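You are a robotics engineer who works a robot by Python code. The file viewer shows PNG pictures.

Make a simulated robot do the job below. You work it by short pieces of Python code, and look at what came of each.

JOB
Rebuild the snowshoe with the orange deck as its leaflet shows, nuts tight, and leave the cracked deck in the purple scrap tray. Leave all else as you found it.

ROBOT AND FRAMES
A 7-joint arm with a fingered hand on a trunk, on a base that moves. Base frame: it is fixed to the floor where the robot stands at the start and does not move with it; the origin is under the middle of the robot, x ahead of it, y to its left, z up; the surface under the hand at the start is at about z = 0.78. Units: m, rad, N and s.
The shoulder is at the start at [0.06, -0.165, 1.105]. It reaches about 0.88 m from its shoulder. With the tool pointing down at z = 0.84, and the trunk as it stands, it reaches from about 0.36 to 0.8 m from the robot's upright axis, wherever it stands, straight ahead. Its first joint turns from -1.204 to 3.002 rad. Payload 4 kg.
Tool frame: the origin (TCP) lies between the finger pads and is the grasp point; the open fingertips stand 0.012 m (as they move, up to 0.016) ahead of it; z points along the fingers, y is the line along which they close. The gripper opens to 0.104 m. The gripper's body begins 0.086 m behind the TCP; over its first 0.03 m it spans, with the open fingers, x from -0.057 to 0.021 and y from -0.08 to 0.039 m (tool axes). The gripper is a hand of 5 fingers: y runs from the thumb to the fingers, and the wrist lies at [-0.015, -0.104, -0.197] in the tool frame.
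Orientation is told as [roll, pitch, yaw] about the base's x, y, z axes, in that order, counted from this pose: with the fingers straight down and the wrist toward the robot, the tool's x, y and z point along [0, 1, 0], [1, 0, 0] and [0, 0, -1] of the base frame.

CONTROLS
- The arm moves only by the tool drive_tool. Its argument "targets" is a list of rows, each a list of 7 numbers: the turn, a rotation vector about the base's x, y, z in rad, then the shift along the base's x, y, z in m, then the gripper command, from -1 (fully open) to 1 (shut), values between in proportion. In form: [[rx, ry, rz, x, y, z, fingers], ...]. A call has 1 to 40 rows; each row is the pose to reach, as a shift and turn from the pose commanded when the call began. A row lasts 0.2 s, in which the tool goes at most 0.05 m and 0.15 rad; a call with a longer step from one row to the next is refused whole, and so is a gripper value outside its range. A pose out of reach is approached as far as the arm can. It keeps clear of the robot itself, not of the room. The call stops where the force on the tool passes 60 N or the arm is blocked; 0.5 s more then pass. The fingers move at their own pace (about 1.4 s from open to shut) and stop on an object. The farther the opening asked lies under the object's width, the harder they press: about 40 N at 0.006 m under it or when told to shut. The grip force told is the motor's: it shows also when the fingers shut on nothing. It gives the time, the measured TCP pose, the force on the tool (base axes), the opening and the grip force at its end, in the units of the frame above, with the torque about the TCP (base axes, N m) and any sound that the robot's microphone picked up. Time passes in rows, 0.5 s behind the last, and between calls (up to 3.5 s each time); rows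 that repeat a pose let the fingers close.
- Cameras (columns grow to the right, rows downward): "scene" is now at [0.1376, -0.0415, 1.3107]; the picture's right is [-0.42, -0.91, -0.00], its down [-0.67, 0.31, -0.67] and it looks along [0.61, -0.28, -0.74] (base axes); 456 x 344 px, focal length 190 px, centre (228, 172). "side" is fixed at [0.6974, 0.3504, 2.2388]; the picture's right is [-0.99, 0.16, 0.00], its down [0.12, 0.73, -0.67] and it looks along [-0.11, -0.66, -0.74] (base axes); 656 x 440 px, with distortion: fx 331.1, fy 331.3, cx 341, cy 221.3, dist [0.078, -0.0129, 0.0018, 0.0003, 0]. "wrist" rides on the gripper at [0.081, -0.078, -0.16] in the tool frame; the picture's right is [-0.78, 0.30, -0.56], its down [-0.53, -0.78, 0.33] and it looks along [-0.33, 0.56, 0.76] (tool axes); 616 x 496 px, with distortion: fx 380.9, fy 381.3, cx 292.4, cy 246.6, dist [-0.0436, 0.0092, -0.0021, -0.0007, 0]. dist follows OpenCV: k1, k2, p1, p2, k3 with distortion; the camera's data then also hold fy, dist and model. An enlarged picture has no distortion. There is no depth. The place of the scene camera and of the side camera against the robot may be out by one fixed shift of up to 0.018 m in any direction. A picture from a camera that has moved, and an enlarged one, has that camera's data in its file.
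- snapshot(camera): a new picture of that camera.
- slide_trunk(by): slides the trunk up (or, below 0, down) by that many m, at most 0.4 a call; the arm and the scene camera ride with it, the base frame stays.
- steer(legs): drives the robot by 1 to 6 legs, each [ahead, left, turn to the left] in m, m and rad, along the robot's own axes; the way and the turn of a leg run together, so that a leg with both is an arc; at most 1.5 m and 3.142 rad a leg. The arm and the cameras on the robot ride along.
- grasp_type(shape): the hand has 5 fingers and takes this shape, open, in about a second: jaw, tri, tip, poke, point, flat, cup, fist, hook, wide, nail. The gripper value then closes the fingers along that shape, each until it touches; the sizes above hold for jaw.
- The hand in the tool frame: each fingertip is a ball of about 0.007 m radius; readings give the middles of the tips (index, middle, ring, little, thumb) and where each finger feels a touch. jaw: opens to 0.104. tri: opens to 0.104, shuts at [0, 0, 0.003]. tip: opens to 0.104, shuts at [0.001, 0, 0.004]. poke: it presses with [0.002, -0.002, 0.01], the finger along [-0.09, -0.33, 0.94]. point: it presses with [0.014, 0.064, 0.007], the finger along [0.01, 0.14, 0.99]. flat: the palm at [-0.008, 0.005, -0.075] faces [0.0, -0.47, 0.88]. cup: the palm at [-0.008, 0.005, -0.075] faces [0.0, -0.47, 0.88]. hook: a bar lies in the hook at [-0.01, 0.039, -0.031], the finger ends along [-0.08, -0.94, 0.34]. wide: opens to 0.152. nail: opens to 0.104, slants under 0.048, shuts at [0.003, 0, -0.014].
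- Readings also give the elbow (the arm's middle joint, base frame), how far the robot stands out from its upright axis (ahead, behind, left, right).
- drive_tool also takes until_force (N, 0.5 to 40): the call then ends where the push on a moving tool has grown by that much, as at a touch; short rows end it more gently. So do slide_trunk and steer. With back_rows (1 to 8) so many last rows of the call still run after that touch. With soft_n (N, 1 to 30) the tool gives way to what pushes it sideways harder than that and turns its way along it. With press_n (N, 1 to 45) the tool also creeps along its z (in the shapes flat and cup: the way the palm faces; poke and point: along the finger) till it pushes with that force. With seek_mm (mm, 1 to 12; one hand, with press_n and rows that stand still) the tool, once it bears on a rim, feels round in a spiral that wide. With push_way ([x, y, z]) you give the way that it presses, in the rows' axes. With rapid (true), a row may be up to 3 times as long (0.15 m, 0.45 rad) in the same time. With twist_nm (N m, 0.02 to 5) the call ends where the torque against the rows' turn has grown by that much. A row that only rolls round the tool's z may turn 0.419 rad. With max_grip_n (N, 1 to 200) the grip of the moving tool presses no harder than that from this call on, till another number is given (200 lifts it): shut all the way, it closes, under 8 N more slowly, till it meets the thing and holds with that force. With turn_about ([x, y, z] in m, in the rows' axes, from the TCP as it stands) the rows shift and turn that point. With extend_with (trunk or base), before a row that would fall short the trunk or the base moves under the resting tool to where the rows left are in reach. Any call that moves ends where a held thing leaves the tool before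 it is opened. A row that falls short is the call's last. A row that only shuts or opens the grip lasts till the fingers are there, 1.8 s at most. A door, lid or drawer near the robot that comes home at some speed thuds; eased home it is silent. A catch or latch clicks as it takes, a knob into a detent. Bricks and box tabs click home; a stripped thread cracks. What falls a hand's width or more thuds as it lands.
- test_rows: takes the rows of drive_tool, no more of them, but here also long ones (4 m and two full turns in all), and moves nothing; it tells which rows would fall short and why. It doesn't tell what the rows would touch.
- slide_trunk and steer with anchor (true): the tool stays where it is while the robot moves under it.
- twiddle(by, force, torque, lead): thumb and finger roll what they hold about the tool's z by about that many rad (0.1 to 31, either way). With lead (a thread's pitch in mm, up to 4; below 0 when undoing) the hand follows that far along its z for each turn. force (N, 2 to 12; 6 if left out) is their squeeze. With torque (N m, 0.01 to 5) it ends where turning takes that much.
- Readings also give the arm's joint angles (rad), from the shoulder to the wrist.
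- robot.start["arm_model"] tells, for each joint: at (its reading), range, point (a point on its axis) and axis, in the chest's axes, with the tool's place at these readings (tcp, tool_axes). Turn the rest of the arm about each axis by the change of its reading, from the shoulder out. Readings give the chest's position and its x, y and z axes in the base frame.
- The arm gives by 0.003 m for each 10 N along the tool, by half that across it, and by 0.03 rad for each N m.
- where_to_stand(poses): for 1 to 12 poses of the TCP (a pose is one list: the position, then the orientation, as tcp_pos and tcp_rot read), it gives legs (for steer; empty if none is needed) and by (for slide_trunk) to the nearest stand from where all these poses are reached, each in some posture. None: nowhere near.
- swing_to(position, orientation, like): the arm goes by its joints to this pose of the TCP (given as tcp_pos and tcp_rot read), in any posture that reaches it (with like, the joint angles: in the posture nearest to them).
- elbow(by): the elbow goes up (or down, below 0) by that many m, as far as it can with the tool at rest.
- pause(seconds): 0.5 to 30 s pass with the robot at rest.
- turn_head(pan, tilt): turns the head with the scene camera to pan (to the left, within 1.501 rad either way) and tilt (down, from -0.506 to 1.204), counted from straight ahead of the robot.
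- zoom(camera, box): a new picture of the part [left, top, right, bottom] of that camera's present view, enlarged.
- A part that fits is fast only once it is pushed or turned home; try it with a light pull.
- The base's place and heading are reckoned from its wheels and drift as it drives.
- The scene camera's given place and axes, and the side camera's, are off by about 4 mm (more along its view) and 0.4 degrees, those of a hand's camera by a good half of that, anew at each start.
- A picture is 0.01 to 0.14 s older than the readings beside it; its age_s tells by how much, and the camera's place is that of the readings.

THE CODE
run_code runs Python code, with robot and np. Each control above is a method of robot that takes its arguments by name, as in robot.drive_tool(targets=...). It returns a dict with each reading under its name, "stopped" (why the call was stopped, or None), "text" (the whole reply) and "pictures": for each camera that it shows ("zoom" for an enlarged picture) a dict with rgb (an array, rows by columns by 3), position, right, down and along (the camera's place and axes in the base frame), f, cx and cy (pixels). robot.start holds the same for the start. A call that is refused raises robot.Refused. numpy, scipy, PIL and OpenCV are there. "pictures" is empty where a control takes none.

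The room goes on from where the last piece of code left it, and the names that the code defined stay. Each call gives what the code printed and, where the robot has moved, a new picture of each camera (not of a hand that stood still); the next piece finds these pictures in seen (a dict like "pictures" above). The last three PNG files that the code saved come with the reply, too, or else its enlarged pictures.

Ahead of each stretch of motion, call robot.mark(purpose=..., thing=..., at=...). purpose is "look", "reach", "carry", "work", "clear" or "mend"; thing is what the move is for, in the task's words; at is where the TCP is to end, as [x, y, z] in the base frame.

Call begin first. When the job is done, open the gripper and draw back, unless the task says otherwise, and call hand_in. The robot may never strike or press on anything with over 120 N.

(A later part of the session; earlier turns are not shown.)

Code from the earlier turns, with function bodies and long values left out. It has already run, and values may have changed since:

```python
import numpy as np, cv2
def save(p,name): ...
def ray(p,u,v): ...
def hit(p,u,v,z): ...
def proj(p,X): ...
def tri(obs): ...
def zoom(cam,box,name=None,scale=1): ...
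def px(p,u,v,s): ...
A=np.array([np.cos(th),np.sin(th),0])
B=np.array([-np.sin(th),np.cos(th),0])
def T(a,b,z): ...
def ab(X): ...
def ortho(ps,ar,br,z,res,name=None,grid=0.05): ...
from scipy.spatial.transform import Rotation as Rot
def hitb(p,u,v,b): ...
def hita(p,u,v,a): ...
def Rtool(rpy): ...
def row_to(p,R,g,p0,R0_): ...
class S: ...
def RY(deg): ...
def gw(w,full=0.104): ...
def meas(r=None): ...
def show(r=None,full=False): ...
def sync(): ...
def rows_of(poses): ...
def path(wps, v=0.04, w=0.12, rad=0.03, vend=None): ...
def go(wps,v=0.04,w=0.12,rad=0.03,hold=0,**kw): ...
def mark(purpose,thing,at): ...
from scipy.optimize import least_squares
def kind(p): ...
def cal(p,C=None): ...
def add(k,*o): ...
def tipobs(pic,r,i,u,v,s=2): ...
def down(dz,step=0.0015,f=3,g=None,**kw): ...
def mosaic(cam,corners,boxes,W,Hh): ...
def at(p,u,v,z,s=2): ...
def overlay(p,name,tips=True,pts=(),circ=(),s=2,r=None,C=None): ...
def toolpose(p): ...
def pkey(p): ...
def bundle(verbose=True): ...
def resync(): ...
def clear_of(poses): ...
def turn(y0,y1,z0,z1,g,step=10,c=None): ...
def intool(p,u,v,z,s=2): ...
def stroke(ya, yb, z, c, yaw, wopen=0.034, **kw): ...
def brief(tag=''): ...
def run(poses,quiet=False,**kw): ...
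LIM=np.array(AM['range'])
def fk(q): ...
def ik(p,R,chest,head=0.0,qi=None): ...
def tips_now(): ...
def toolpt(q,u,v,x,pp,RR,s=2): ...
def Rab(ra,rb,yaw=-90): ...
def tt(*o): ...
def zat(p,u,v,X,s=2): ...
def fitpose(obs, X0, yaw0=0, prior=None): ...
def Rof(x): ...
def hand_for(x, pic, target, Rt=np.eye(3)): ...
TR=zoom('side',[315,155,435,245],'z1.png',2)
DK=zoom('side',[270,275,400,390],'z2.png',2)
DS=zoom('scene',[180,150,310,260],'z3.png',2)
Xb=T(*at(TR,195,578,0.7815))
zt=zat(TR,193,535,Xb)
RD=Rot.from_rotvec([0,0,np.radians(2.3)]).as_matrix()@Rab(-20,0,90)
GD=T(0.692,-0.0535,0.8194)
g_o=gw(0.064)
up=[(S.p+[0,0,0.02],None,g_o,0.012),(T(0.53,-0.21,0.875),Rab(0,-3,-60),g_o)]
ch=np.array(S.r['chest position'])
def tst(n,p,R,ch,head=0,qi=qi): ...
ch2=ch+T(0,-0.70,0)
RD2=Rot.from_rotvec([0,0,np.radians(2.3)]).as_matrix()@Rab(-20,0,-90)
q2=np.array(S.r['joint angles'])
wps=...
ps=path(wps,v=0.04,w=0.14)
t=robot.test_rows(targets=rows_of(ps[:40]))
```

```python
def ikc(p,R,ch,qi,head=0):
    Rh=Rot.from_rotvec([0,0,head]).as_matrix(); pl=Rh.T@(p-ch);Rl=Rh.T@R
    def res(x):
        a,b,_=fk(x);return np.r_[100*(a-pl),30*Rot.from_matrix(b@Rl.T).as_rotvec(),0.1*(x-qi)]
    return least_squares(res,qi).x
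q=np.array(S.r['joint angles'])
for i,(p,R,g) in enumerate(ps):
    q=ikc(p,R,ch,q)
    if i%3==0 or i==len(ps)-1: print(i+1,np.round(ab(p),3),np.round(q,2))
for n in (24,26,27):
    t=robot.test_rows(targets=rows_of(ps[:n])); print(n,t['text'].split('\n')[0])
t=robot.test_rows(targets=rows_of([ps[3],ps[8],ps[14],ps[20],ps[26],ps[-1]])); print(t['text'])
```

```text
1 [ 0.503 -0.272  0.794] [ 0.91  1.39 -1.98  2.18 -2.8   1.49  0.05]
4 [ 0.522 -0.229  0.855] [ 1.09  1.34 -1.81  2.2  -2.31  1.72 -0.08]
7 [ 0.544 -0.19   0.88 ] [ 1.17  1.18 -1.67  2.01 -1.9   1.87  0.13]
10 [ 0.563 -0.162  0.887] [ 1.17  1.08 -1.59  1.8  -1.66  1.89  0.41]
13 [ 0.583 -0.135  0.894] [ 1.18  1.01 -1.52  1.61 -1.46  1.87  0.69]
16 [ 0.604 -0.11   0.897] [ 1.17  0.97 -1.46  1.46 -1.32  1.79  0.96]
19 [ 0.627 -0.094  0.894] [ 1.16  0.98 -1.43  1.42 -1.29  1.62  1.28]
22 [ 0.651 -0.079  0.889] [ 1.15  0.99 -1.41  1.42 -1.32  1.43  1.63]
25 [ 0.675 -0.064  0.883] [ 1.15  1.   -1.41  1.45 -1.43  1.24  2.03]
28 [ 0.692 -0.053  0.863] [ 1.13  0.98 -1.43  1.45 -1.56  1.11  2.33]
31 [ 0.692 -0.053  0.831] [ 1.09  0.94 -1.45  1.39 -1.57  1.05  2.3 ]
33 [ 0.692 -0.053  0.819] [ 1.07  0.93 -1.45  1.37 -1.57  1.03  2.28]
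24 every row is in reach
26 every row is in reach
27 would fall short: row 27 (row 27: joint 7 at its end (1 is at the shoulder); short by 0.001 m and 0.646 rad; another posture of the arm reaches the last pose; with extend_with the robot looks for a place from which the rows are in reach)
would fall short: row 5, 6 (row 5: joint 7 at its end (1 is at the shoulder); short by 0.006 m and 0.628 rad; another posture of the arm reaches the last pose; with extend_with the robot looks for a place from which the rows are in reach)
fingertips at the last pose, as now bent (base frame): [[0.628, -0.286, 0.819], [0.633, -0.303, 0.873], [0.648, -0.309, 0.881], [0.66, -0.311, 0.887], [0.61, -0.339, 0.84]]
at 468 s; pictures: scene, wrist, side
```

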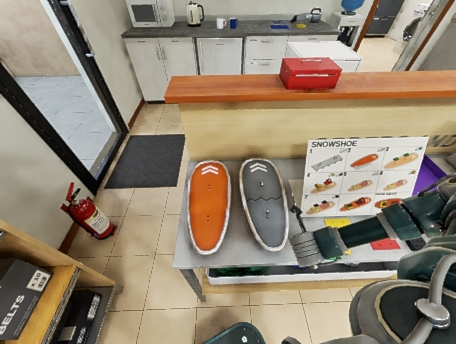

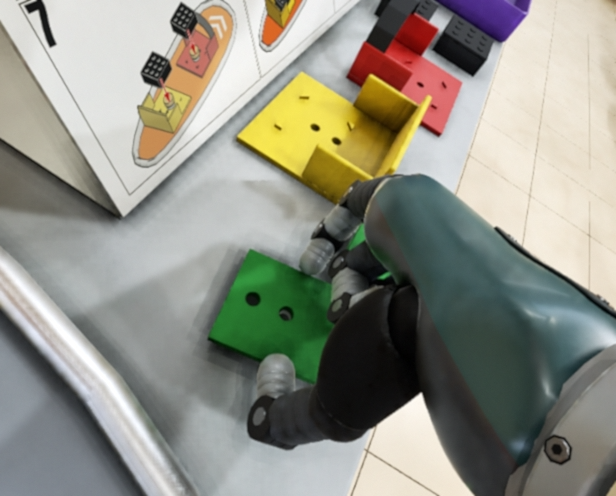

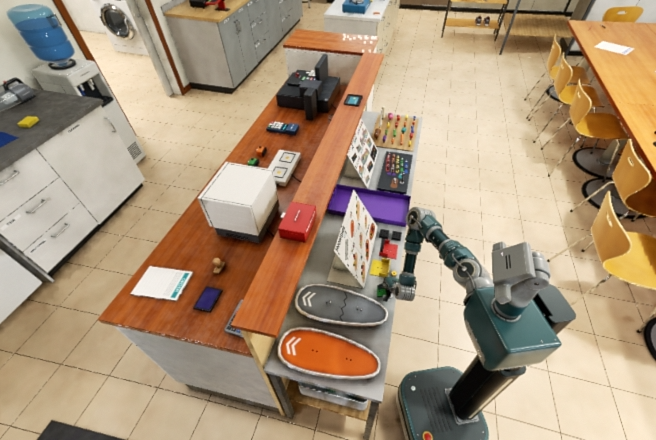

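```python
mark('clear','front green spacer',T(0.53,-0.21,0.875))
g_o=gw(0.062)
ps=[(S.p.copy(),S.R,g_o)]+path([(S.p+[0,0,0.022],None,g_o,0.012),(T(0.53,-0.215,0.875),Rab(0,-5,-105),g_o)],v=0.04,w=0.14)
ps=[(p,R,g_o) for p,R,g in ps]
r=run(ps)
WF6=zoom('wrist',[150,100,450,400])
mark('reach','cracked grey deck',GD)
S.r=robot.grasp_type(shape='tri'); S.g=-1.0
wps=[(T(0.60,-0.12,0.895),Rab(-6,0,-180),gw(0.06)),(GD+T(-0.005,-0.002,0.05),RD,gw(0.028)),(GD+[0,0,0.022],RD,gw(0.026),0.015)]
ps=path(wps,v=0.04,w=0.14); print(len(ps),clear_of(ps))
t=robot.test_rows(targets=rows_of(ps)); print(t['text'])
if 'every row' in t['text']:
    r=run(ps,max_grip_n=200); print(r['fingertips'],r['joint angles'])
    WD0=zoom('wrist',[160,200,420,440]); overlay(WD0,'z.png')
```

```text
t 470.7 stop None | abz [ 0.5307 -0.2144  0.8744] rot(a,b,z) [  0.73  -5.02 -15.12] cmd [ 0.53  -0.215  0.875] | F [ 1.2 -0.   0.2] M [-0.   -0.02  0.04] w 0.0615 grip 0.0
    joints allow a turn about the tool's z of: [3.491, -1.047]
24 {'leaflet': (0.071, 'cam'), 'counter': (0.056, 'wrist'), 'panel': (0.15, 'wrist')}
every row is in reach
fingertips at the last pose, as now bent (base frame): [[0.628, -0.264, 0.817], [0.645, -0.269, 0.816], [0.646, -0.314, 0.895], [0.657, -0.316, 0.901], [0.599, -0.369, 0.859]]
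t 477.0 stop None | abz [ 0.6935 -0.0539  0.8398] rot(a,b,z) [   0.48  -30.79 -174.6 ] cmd [ 0.692  -0.0535  0.8414] | F [ 0.4 -0.   0.9] M [ 0.01 -0.01 -0.02] w 0.0262 grip 0.0
    joints allow a turn about the tool's z of: [0.349, -5.585]
[[0.0083, 0.0201, 0.0035], [-0.009, 0.0202, 0.0036], [-0.0253, -0.0062, -0.0542], [-0.0351, -0.0081, -0.0616], [0.0005, -0.0208, 0.0032]] [1.176, 0.972, -1.548, 1.436, -1.531, 1.031, 2.316]
at 477 s; pictures: scene, wrist, side, z.png
```

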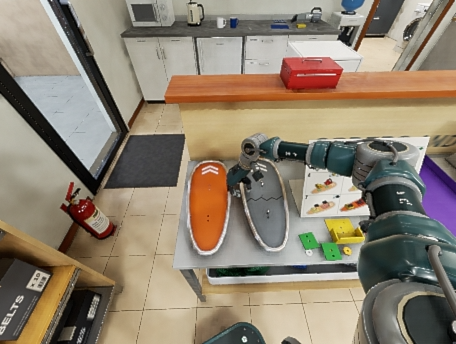

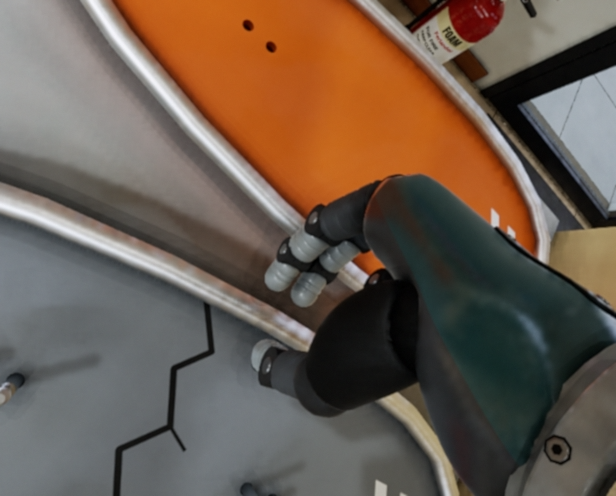

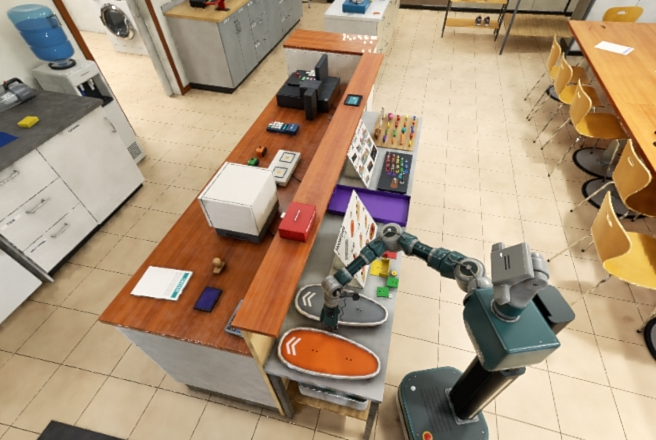

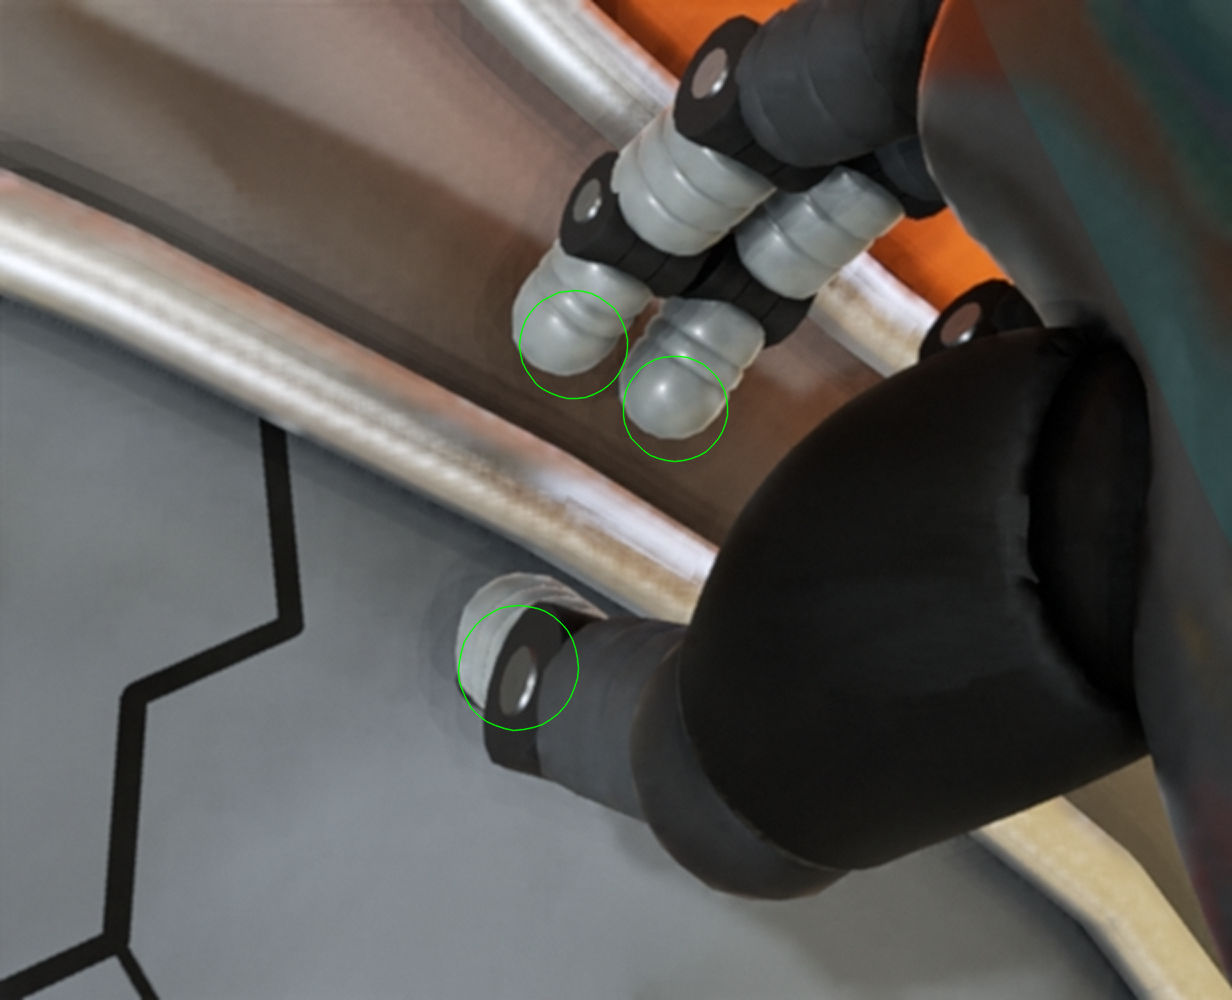

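```python
WD0=zoom('wrist',[160,200,420,440]); overlay(WD0,'z.png')
WD0f=robot.snapshot(camera='wrist')['pictures']['wrist']
for z in (0.8138,0.816):
  print(z,[np.round(at(WD0,u,v,z),4) for u,v in [(0,168),(0,298),(715,548),(690,622),(265,420),(330,335),(600,612)]])
print(np.round(ab(toolpose(WD0)[0]),4), np.round(ab(cal(WD0)['position']),4))
print('crack',np.round(at(WD0,120,945,0.8138),4), np.round(at(DS,557,294,0.8138),4),np.round(at(DK,708,262,0.8138),4))
q=zoom('scene',[210,145,280,215],'z2.png',2)
ortho([cal(WD0f)],(0.55,0.80),(-0.16,0.10),0.816,0.00025,'z3.png',grid=0.02);
```

```text
0.8138 [array([ 0.6147, -0.0566,  0.8138]), array([ 0.6237, -0.0696,  0.8138]), array([ 0.7258, -0.0461,  0.8138]), array([ 0.7281, -0.057 ,  0.8138]), array([ 0.6593, -0.065 ,  0.8138]), array([ 0.6603, -0.0514,  0.8138]), array([ 0.7147, -0.0627,  0.8138])]
0.816 [array([ 0.6147, -0.0568,  0.816 ]), array([ 0.6236, -0.0696,  0.816 ]), array([ 0.7246, -0.0464,  0.816 ]), array([ 0.7269, -0.0572,  0.816 ]), array([ 0.6588, -0.0651,  0.816 ]), array([ 0.6598, -0.0516,  0.816 ]), array([ 0.7136, -0.0628,  0.816 ])]
[ 0.6916 -0.0517  0.8403] [ 0.6128 -0.0734  1.0181]
crack [ 0.6803 -0.1271  0.8138] [ 0.6815 -0.129   0.8138] [ 0.6797 -0.1286  0.8138]
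at 477 s; pictures: z.png, z2.png, z3.png
```

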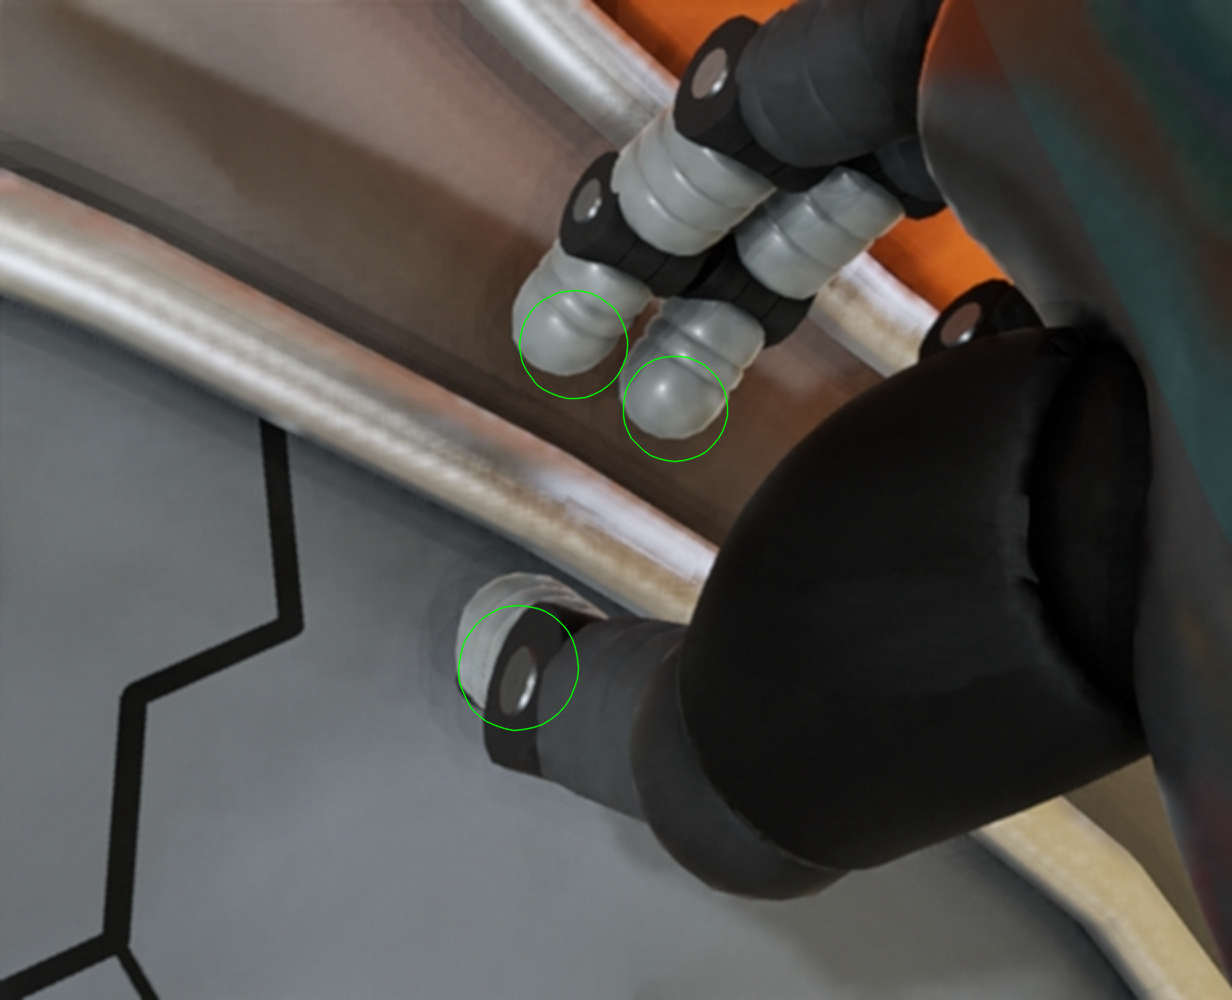

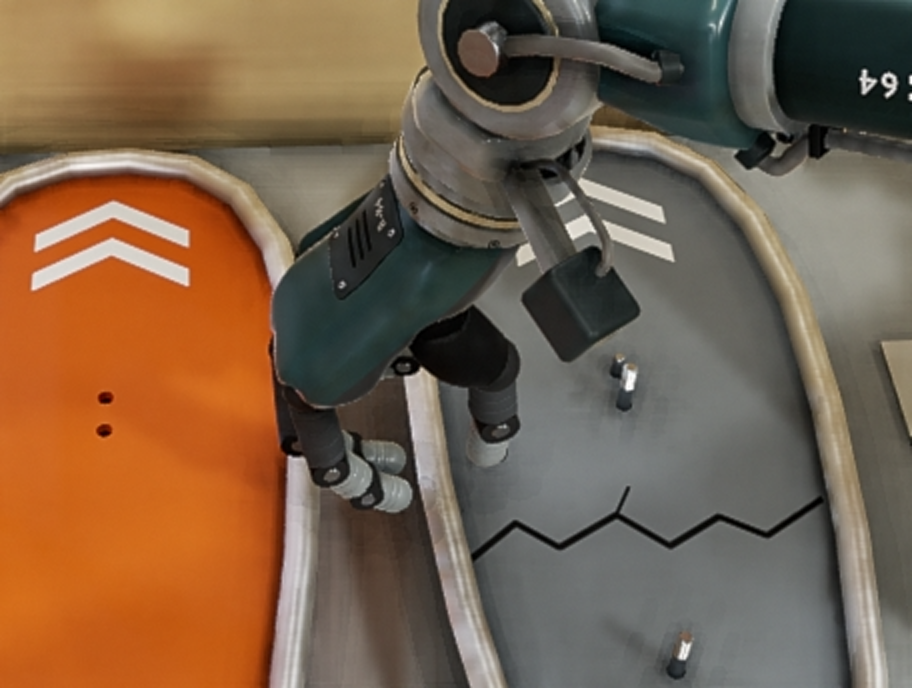

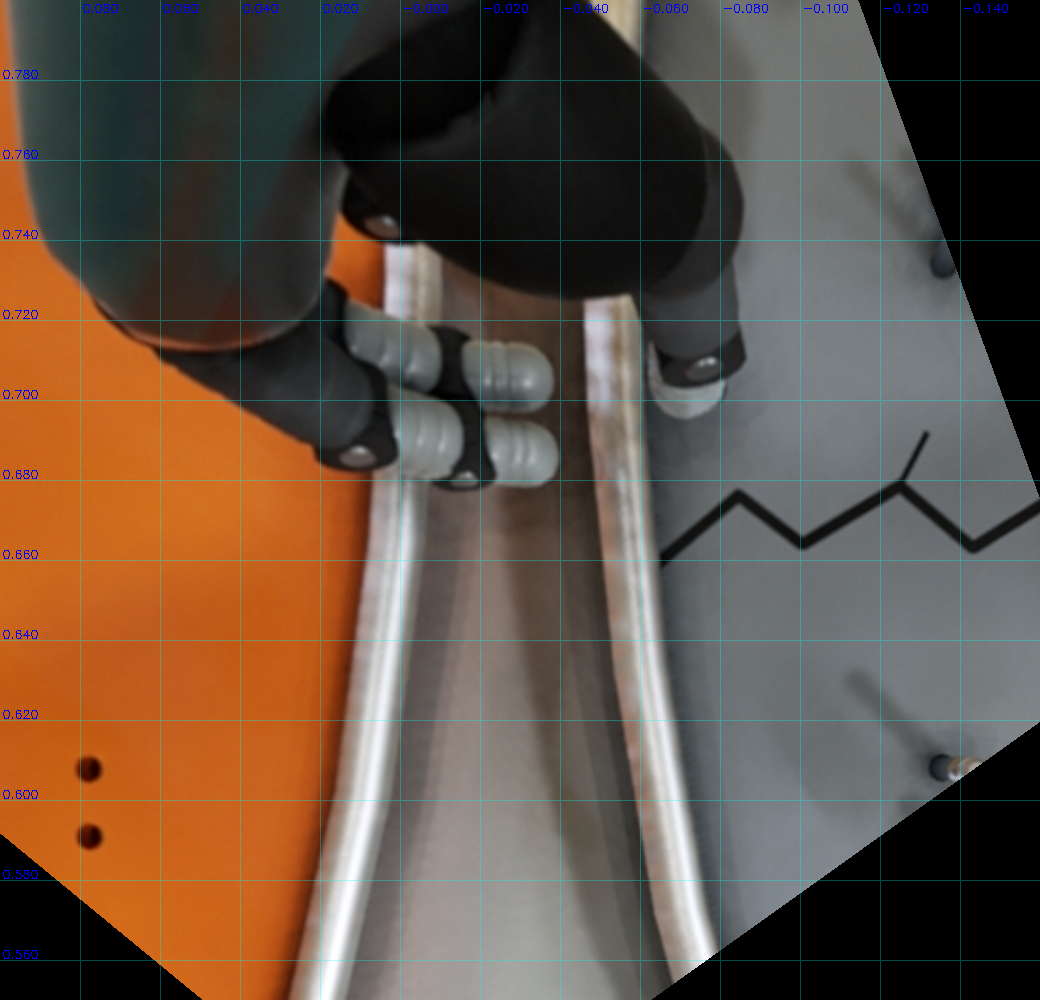

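```python
pp,RR=toolpose(WD0)
def tri2(*obs):
    o=[px(cal(p),u,v,2) for p,u,v in obs]; X=tri(o); return X[0] if isinstance(X,tuple) else X
for n,a,b in [('PIP',(333,473),(710,72)),('DIP',(366,499),(588,200)),('tip',(397,495),(567,322)),('thumbIP',(500,432),(520,680))]:
    X=tri2((q,*a),(WD0,*b)); print(n,np.round(ab(X),4),np.round(RR.T@(X-pp),4))
```

```text
PIP [ 0.6676 -0.0101  0.8665] [ 0.0221  0.0312 -0.0391]
DIP [ 0.6711 -0.0237  0.8434] [ 0.0192  0.0262 -0.0127]
tip [ 0.6797 -0.0363  0.8342] [0.0112 0.0171 0.0003]
thumbIP [ 0.6827 -0.0757  0.8696] [ 0.0102 -0.0321 -0.0195]
at 477 s; pictures: none, as the robot has not moved
```

```python
RD=Rot.from_rotvec([0,0,np.radians(2.6)]).as_matrix()@Rab(-24,0,90)
GD=T(0.694,-0.0555,0.8205)
mark('reach','cracked grey deck',GD)
r=go([(GD+[0,0,0.008],RD,S.g,0.007),(GD,RD,S.g,0.004)],until_force=3,rad=0.004)
if not r['stopped']:
    r=run([(GD,RD,1.0)]*3,max_grip_n=200); print(r['fingertips'])
WD1=zoom('wrist',[160,200,420,440]); overlay(WD1,'z.png')
q=zoom('scene',[210,145,280,215],'z2.png',2)
```

```text
t 478.6 stop None | abz [ 0.6941 -0.0556  0.8191] rot(a,b,z) [   0.47  -36.67 -173.73] cmd [ 0.694  -0.0555  0.8205] | F [ 0.6 -0.3 -0.1] M [-0.02  0.01 -0.03] w 0.0262 grip 0.2
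    joints allow a turn about the tool's z of: [0.349, -5.585]
t 480.3 stop None | abz [ 0.6957 -0.0554  0.8198] rot(a,b,z) [   0.53  -36.42 -173.83] cmd [ 0.694  -0.0555  0.8205] | F [0.6 0.9 1. ] M [ 0.01  0.04 -0.02] w 0.007 grip 40.0
    mean force: [0.28, 0.76, 0.19]
    touch: [[0.0087, 0.0077, 0.005], [-0.0089, 0.0077, 0.0037], -, -, [-0.0005, -0.0057, 0.0026]]
    joints allow a turn about the tool's z of: [0.349, -5.585]
[[0.0093, 0.0112, 0.0044], [-0.0088, 0.0124, 0.0028], [-0.0243, -0.0063, -0.061], [-0.0359, -0.0074, -0.0673], [0.0007, -0.0094, 0.0018]]
at 480 s; pictures: scene, wrist, side, z.png, z2.png
```

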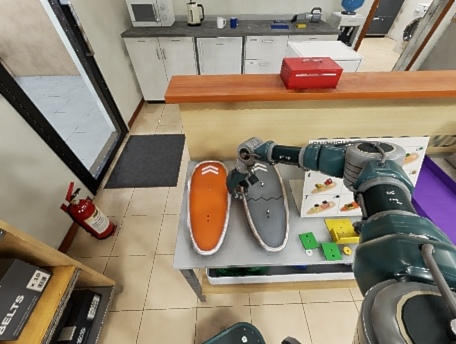

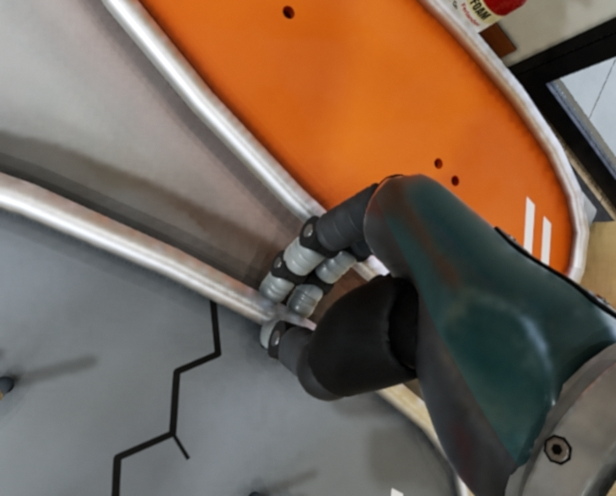

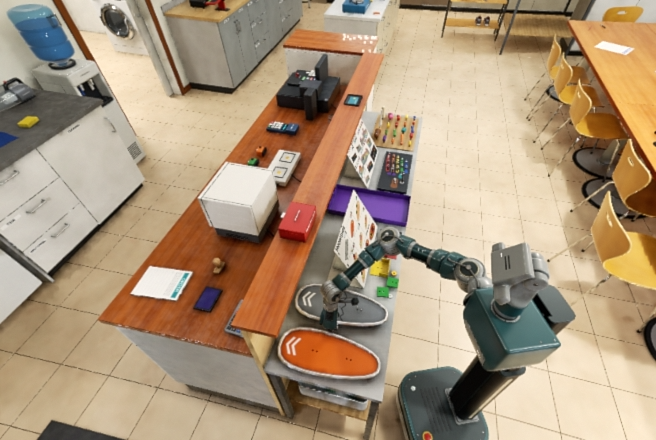

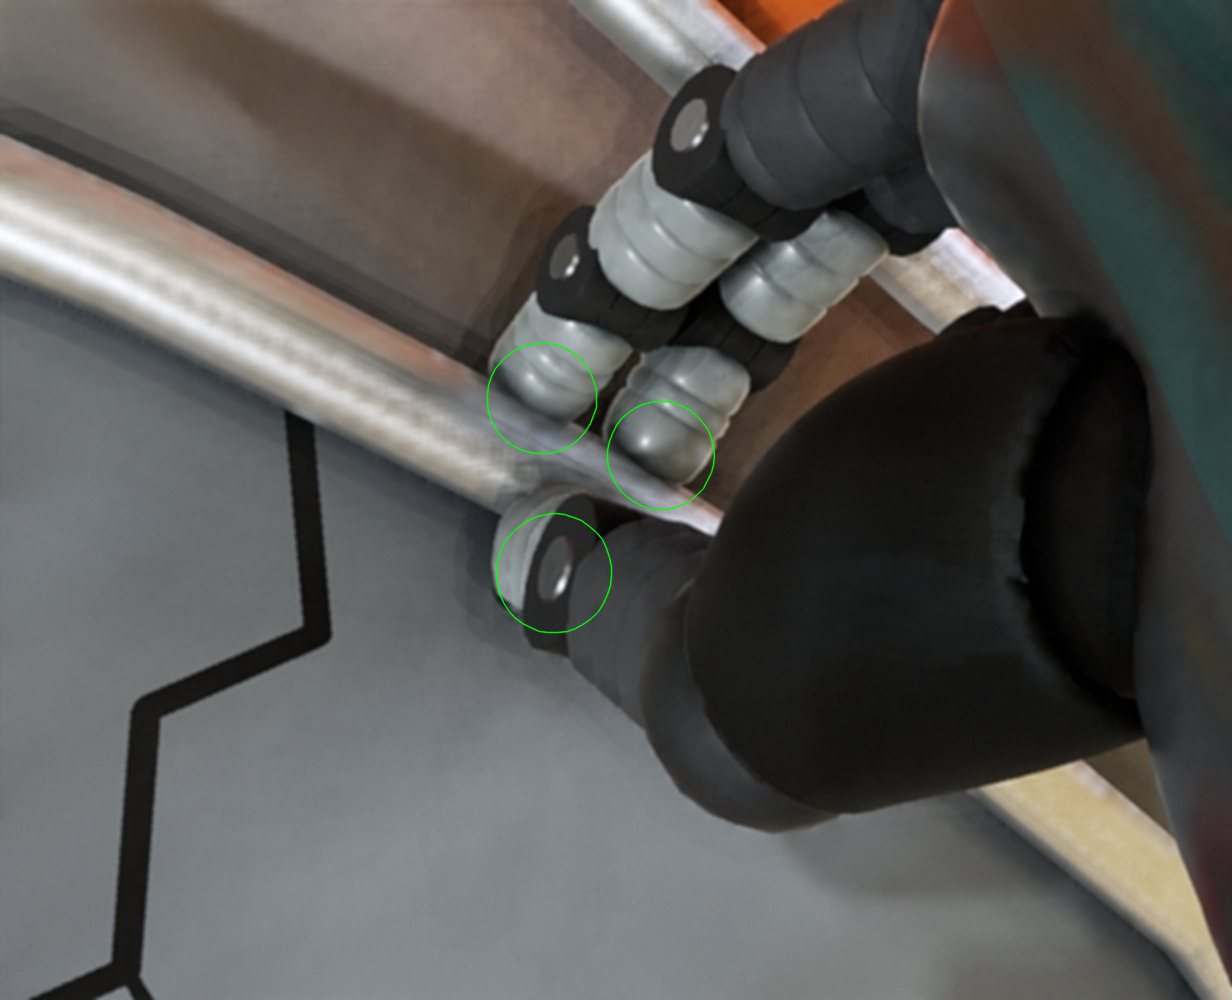

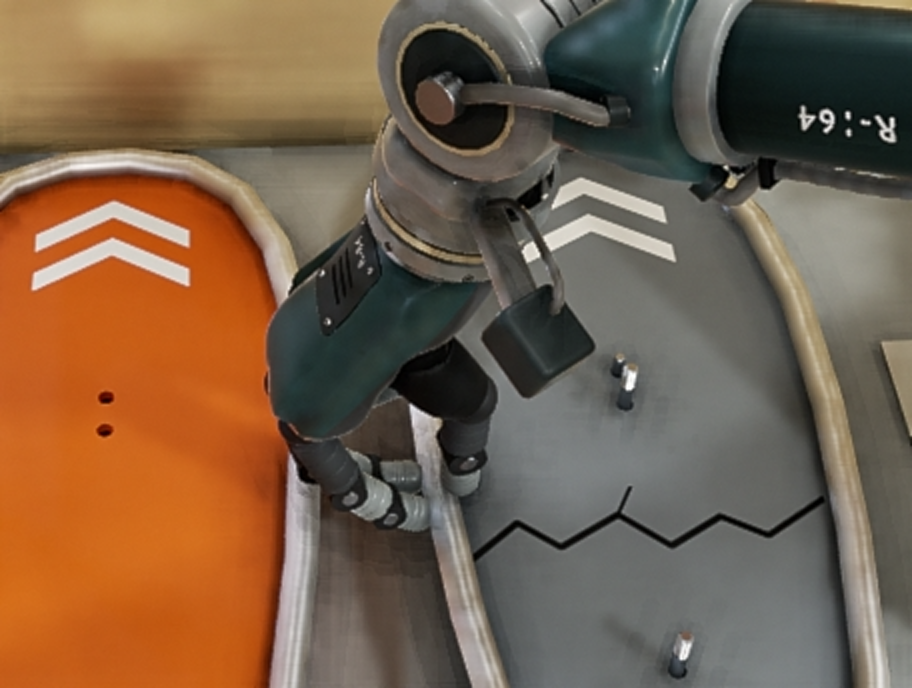

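```python
mark('carry','cracked grey deck',T(0.68,-0.79,0.80))
DK1=zoom('side',[270,275,400,390]); DS1=zoom('scene',[210,150,310,260])
r=run([(GD+[0,0,dz],RD,1.0) for dz in (0.001,0.0025,0.0045,0.007,0.0095,0.012,0.012,0.012,0.012)]); print(r['fingertips'],r['moment'])
WD2=zoom('wrist',[160,200,420,440],'z.png',2)
DS2=zoom('scene',[210,150,310,260],'z2.png',2)
DK2=zoom('side',[270,275,400,390],'z3.png',2)
```

```text
t 482.2 stop None | abz [ 0.6933 -0.0548  0.8313] rot(a,b,z) [   0.57  -36.4  -173.72] cmd [ 0.694  -0.0555  0.8325] | F [-1.2  0.4 -0.7] M [ 0.05  0.   -0.02] w 0.0068 grip 39.8
    mean force: [0.09, 1.43, -0.98]
    touch: [[0.0082, 0.0075, 0.0053], [-0.0091, 0.0071, 0.0045], -, -, [0.0008, -0.005, 0.0033]]
    joints allow a turn about the tool's z of: [0.349, -5.585]
[[0.0093, 0.0112, 0.0044], [-0.0088, 0.0124, 0.0028], [-0.0252, -0.0044, -0.0646], [-0.0375, -0.005, -0.0719], [0.0007, -0.0094, 0.0018]] [0.05, -0.02, -0.02]
at 482 s; pictures: scene, wrist, side, z.png, z2.png, z3.png
```

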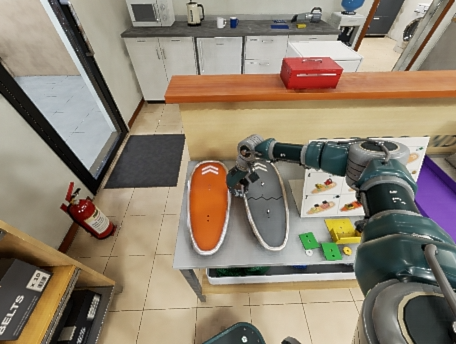

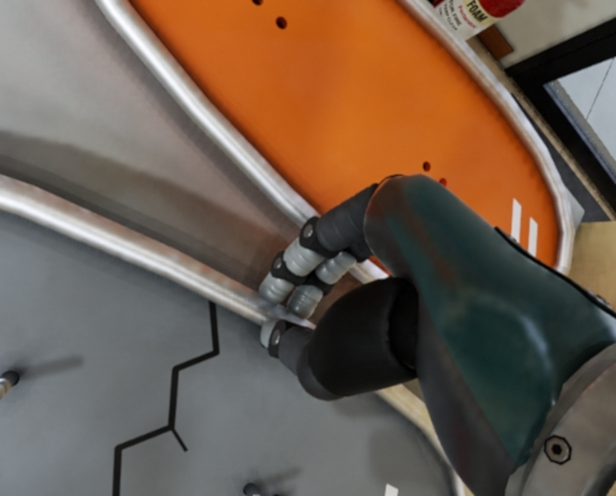

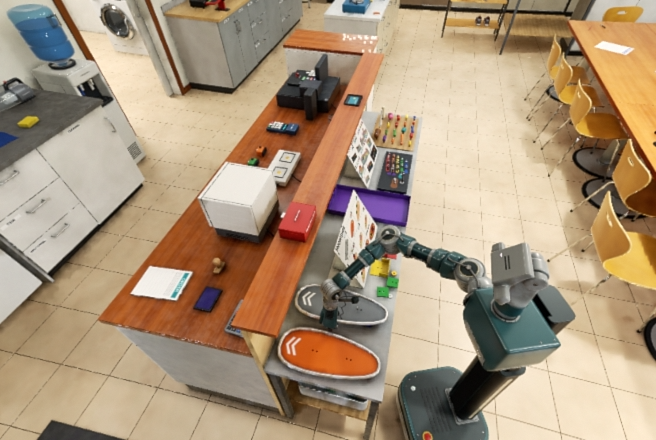

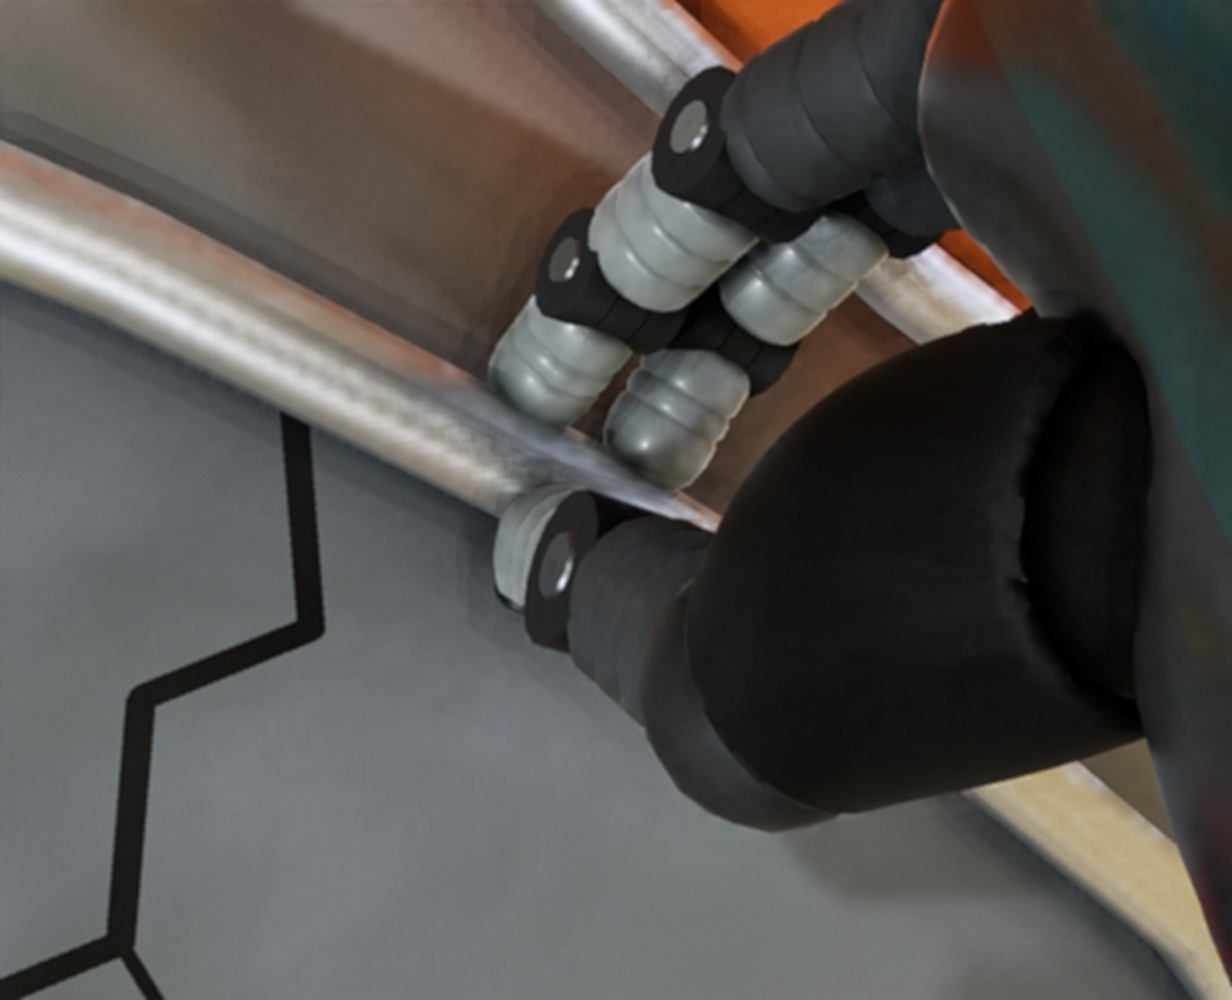

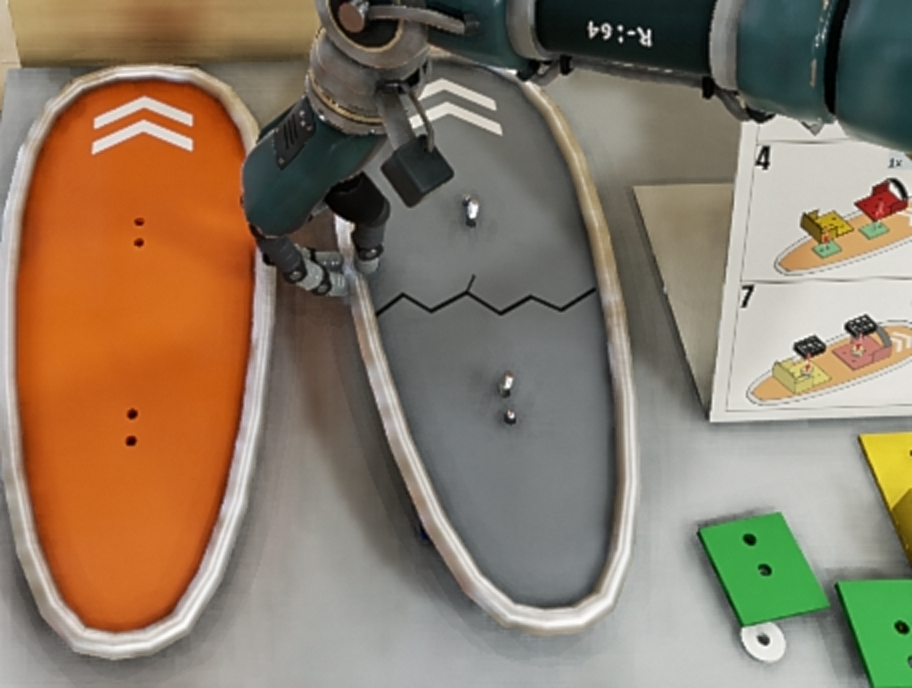

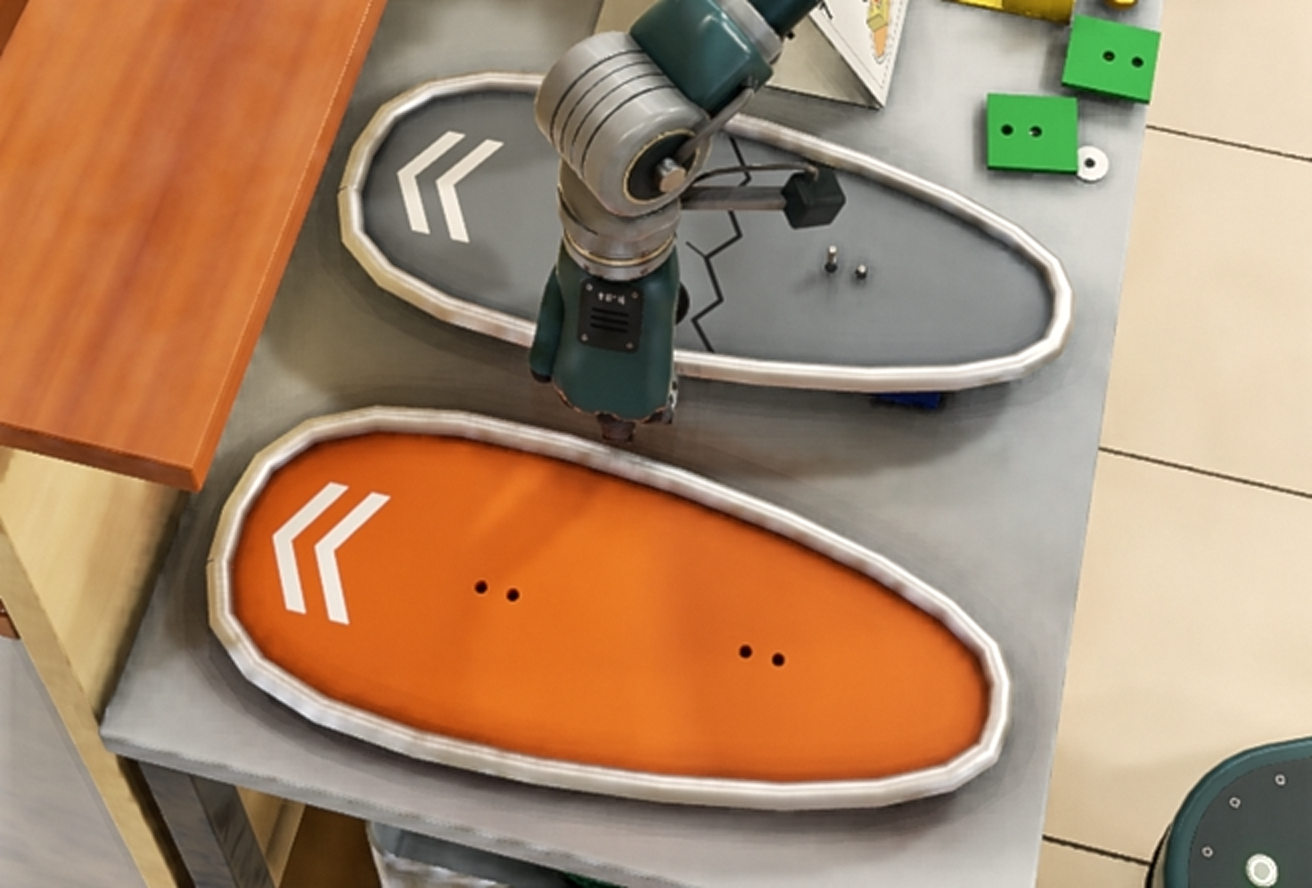

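```python
TUBE=np.array([0,0.001,0.004])
def roll_to(deg,shift=np.zeros(3),n=6,hold=3,pitch=0):
    p0,R0_=S.p.copy(),S.R.copy(); piv=p0+R0_@TUBE; ps=[]
    for i in range(1,n+1):
        t=i/n; Rd=Rot.from_rotvec(np.radians(deg*t)*A+np.radians(pitch*t)*B).as_matrix()
        ps.append((piv+Rd@(p0-piv)+shift*t,Rd@R0_,S.g))
    return ps+[ps[-1]]*hold
r=run(roll_to(-9,T(0,-0.0005,0))); print(r['fingertips'],r['moment'])
WD3=zoom('wrist',[160,200,420,440],'z.png',2)
DS3=zoom('scene',[210,150,310,260],'z2.png',2)
DK3=zoom('side',[270,275,400,390],'z3.png',2)
```

```text
t 483.3 stop stopped in row 4: the held thing left the tool; the commanded pose is now the measured one | abz [ 0.696  -0.0552  0.8339] rot(a,b,z) [   0.73  -40.78 -172.59] cmd [ 0.694  -0.0555  0.8325] | F [0.4 2.2 2.8] M [-0.02  0.    0.01] w 0.0 grip 21.8
    touch: [[0.0053, 0.0058, 0.0106], -, -, -, -]
    joints allow a turn about the tool's z of: [0.349, -5.76]
    stopped in row 4: the held thing left the tool; the commanded pose is now the measured one
[[0.009, 0.0055, 0.0044], [-0.0076, 0.0063, 0.0044], [-0.0246, -0.0068, -0.0566], [-0.0357, -0.0089, -0.0616], [-0.0005, -0.0033, 0.0025]] [-0.02, 0.01, 0.01]
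at 483 s; pictures: scene, wrist, side, z.png, z2.png, z3.png
```

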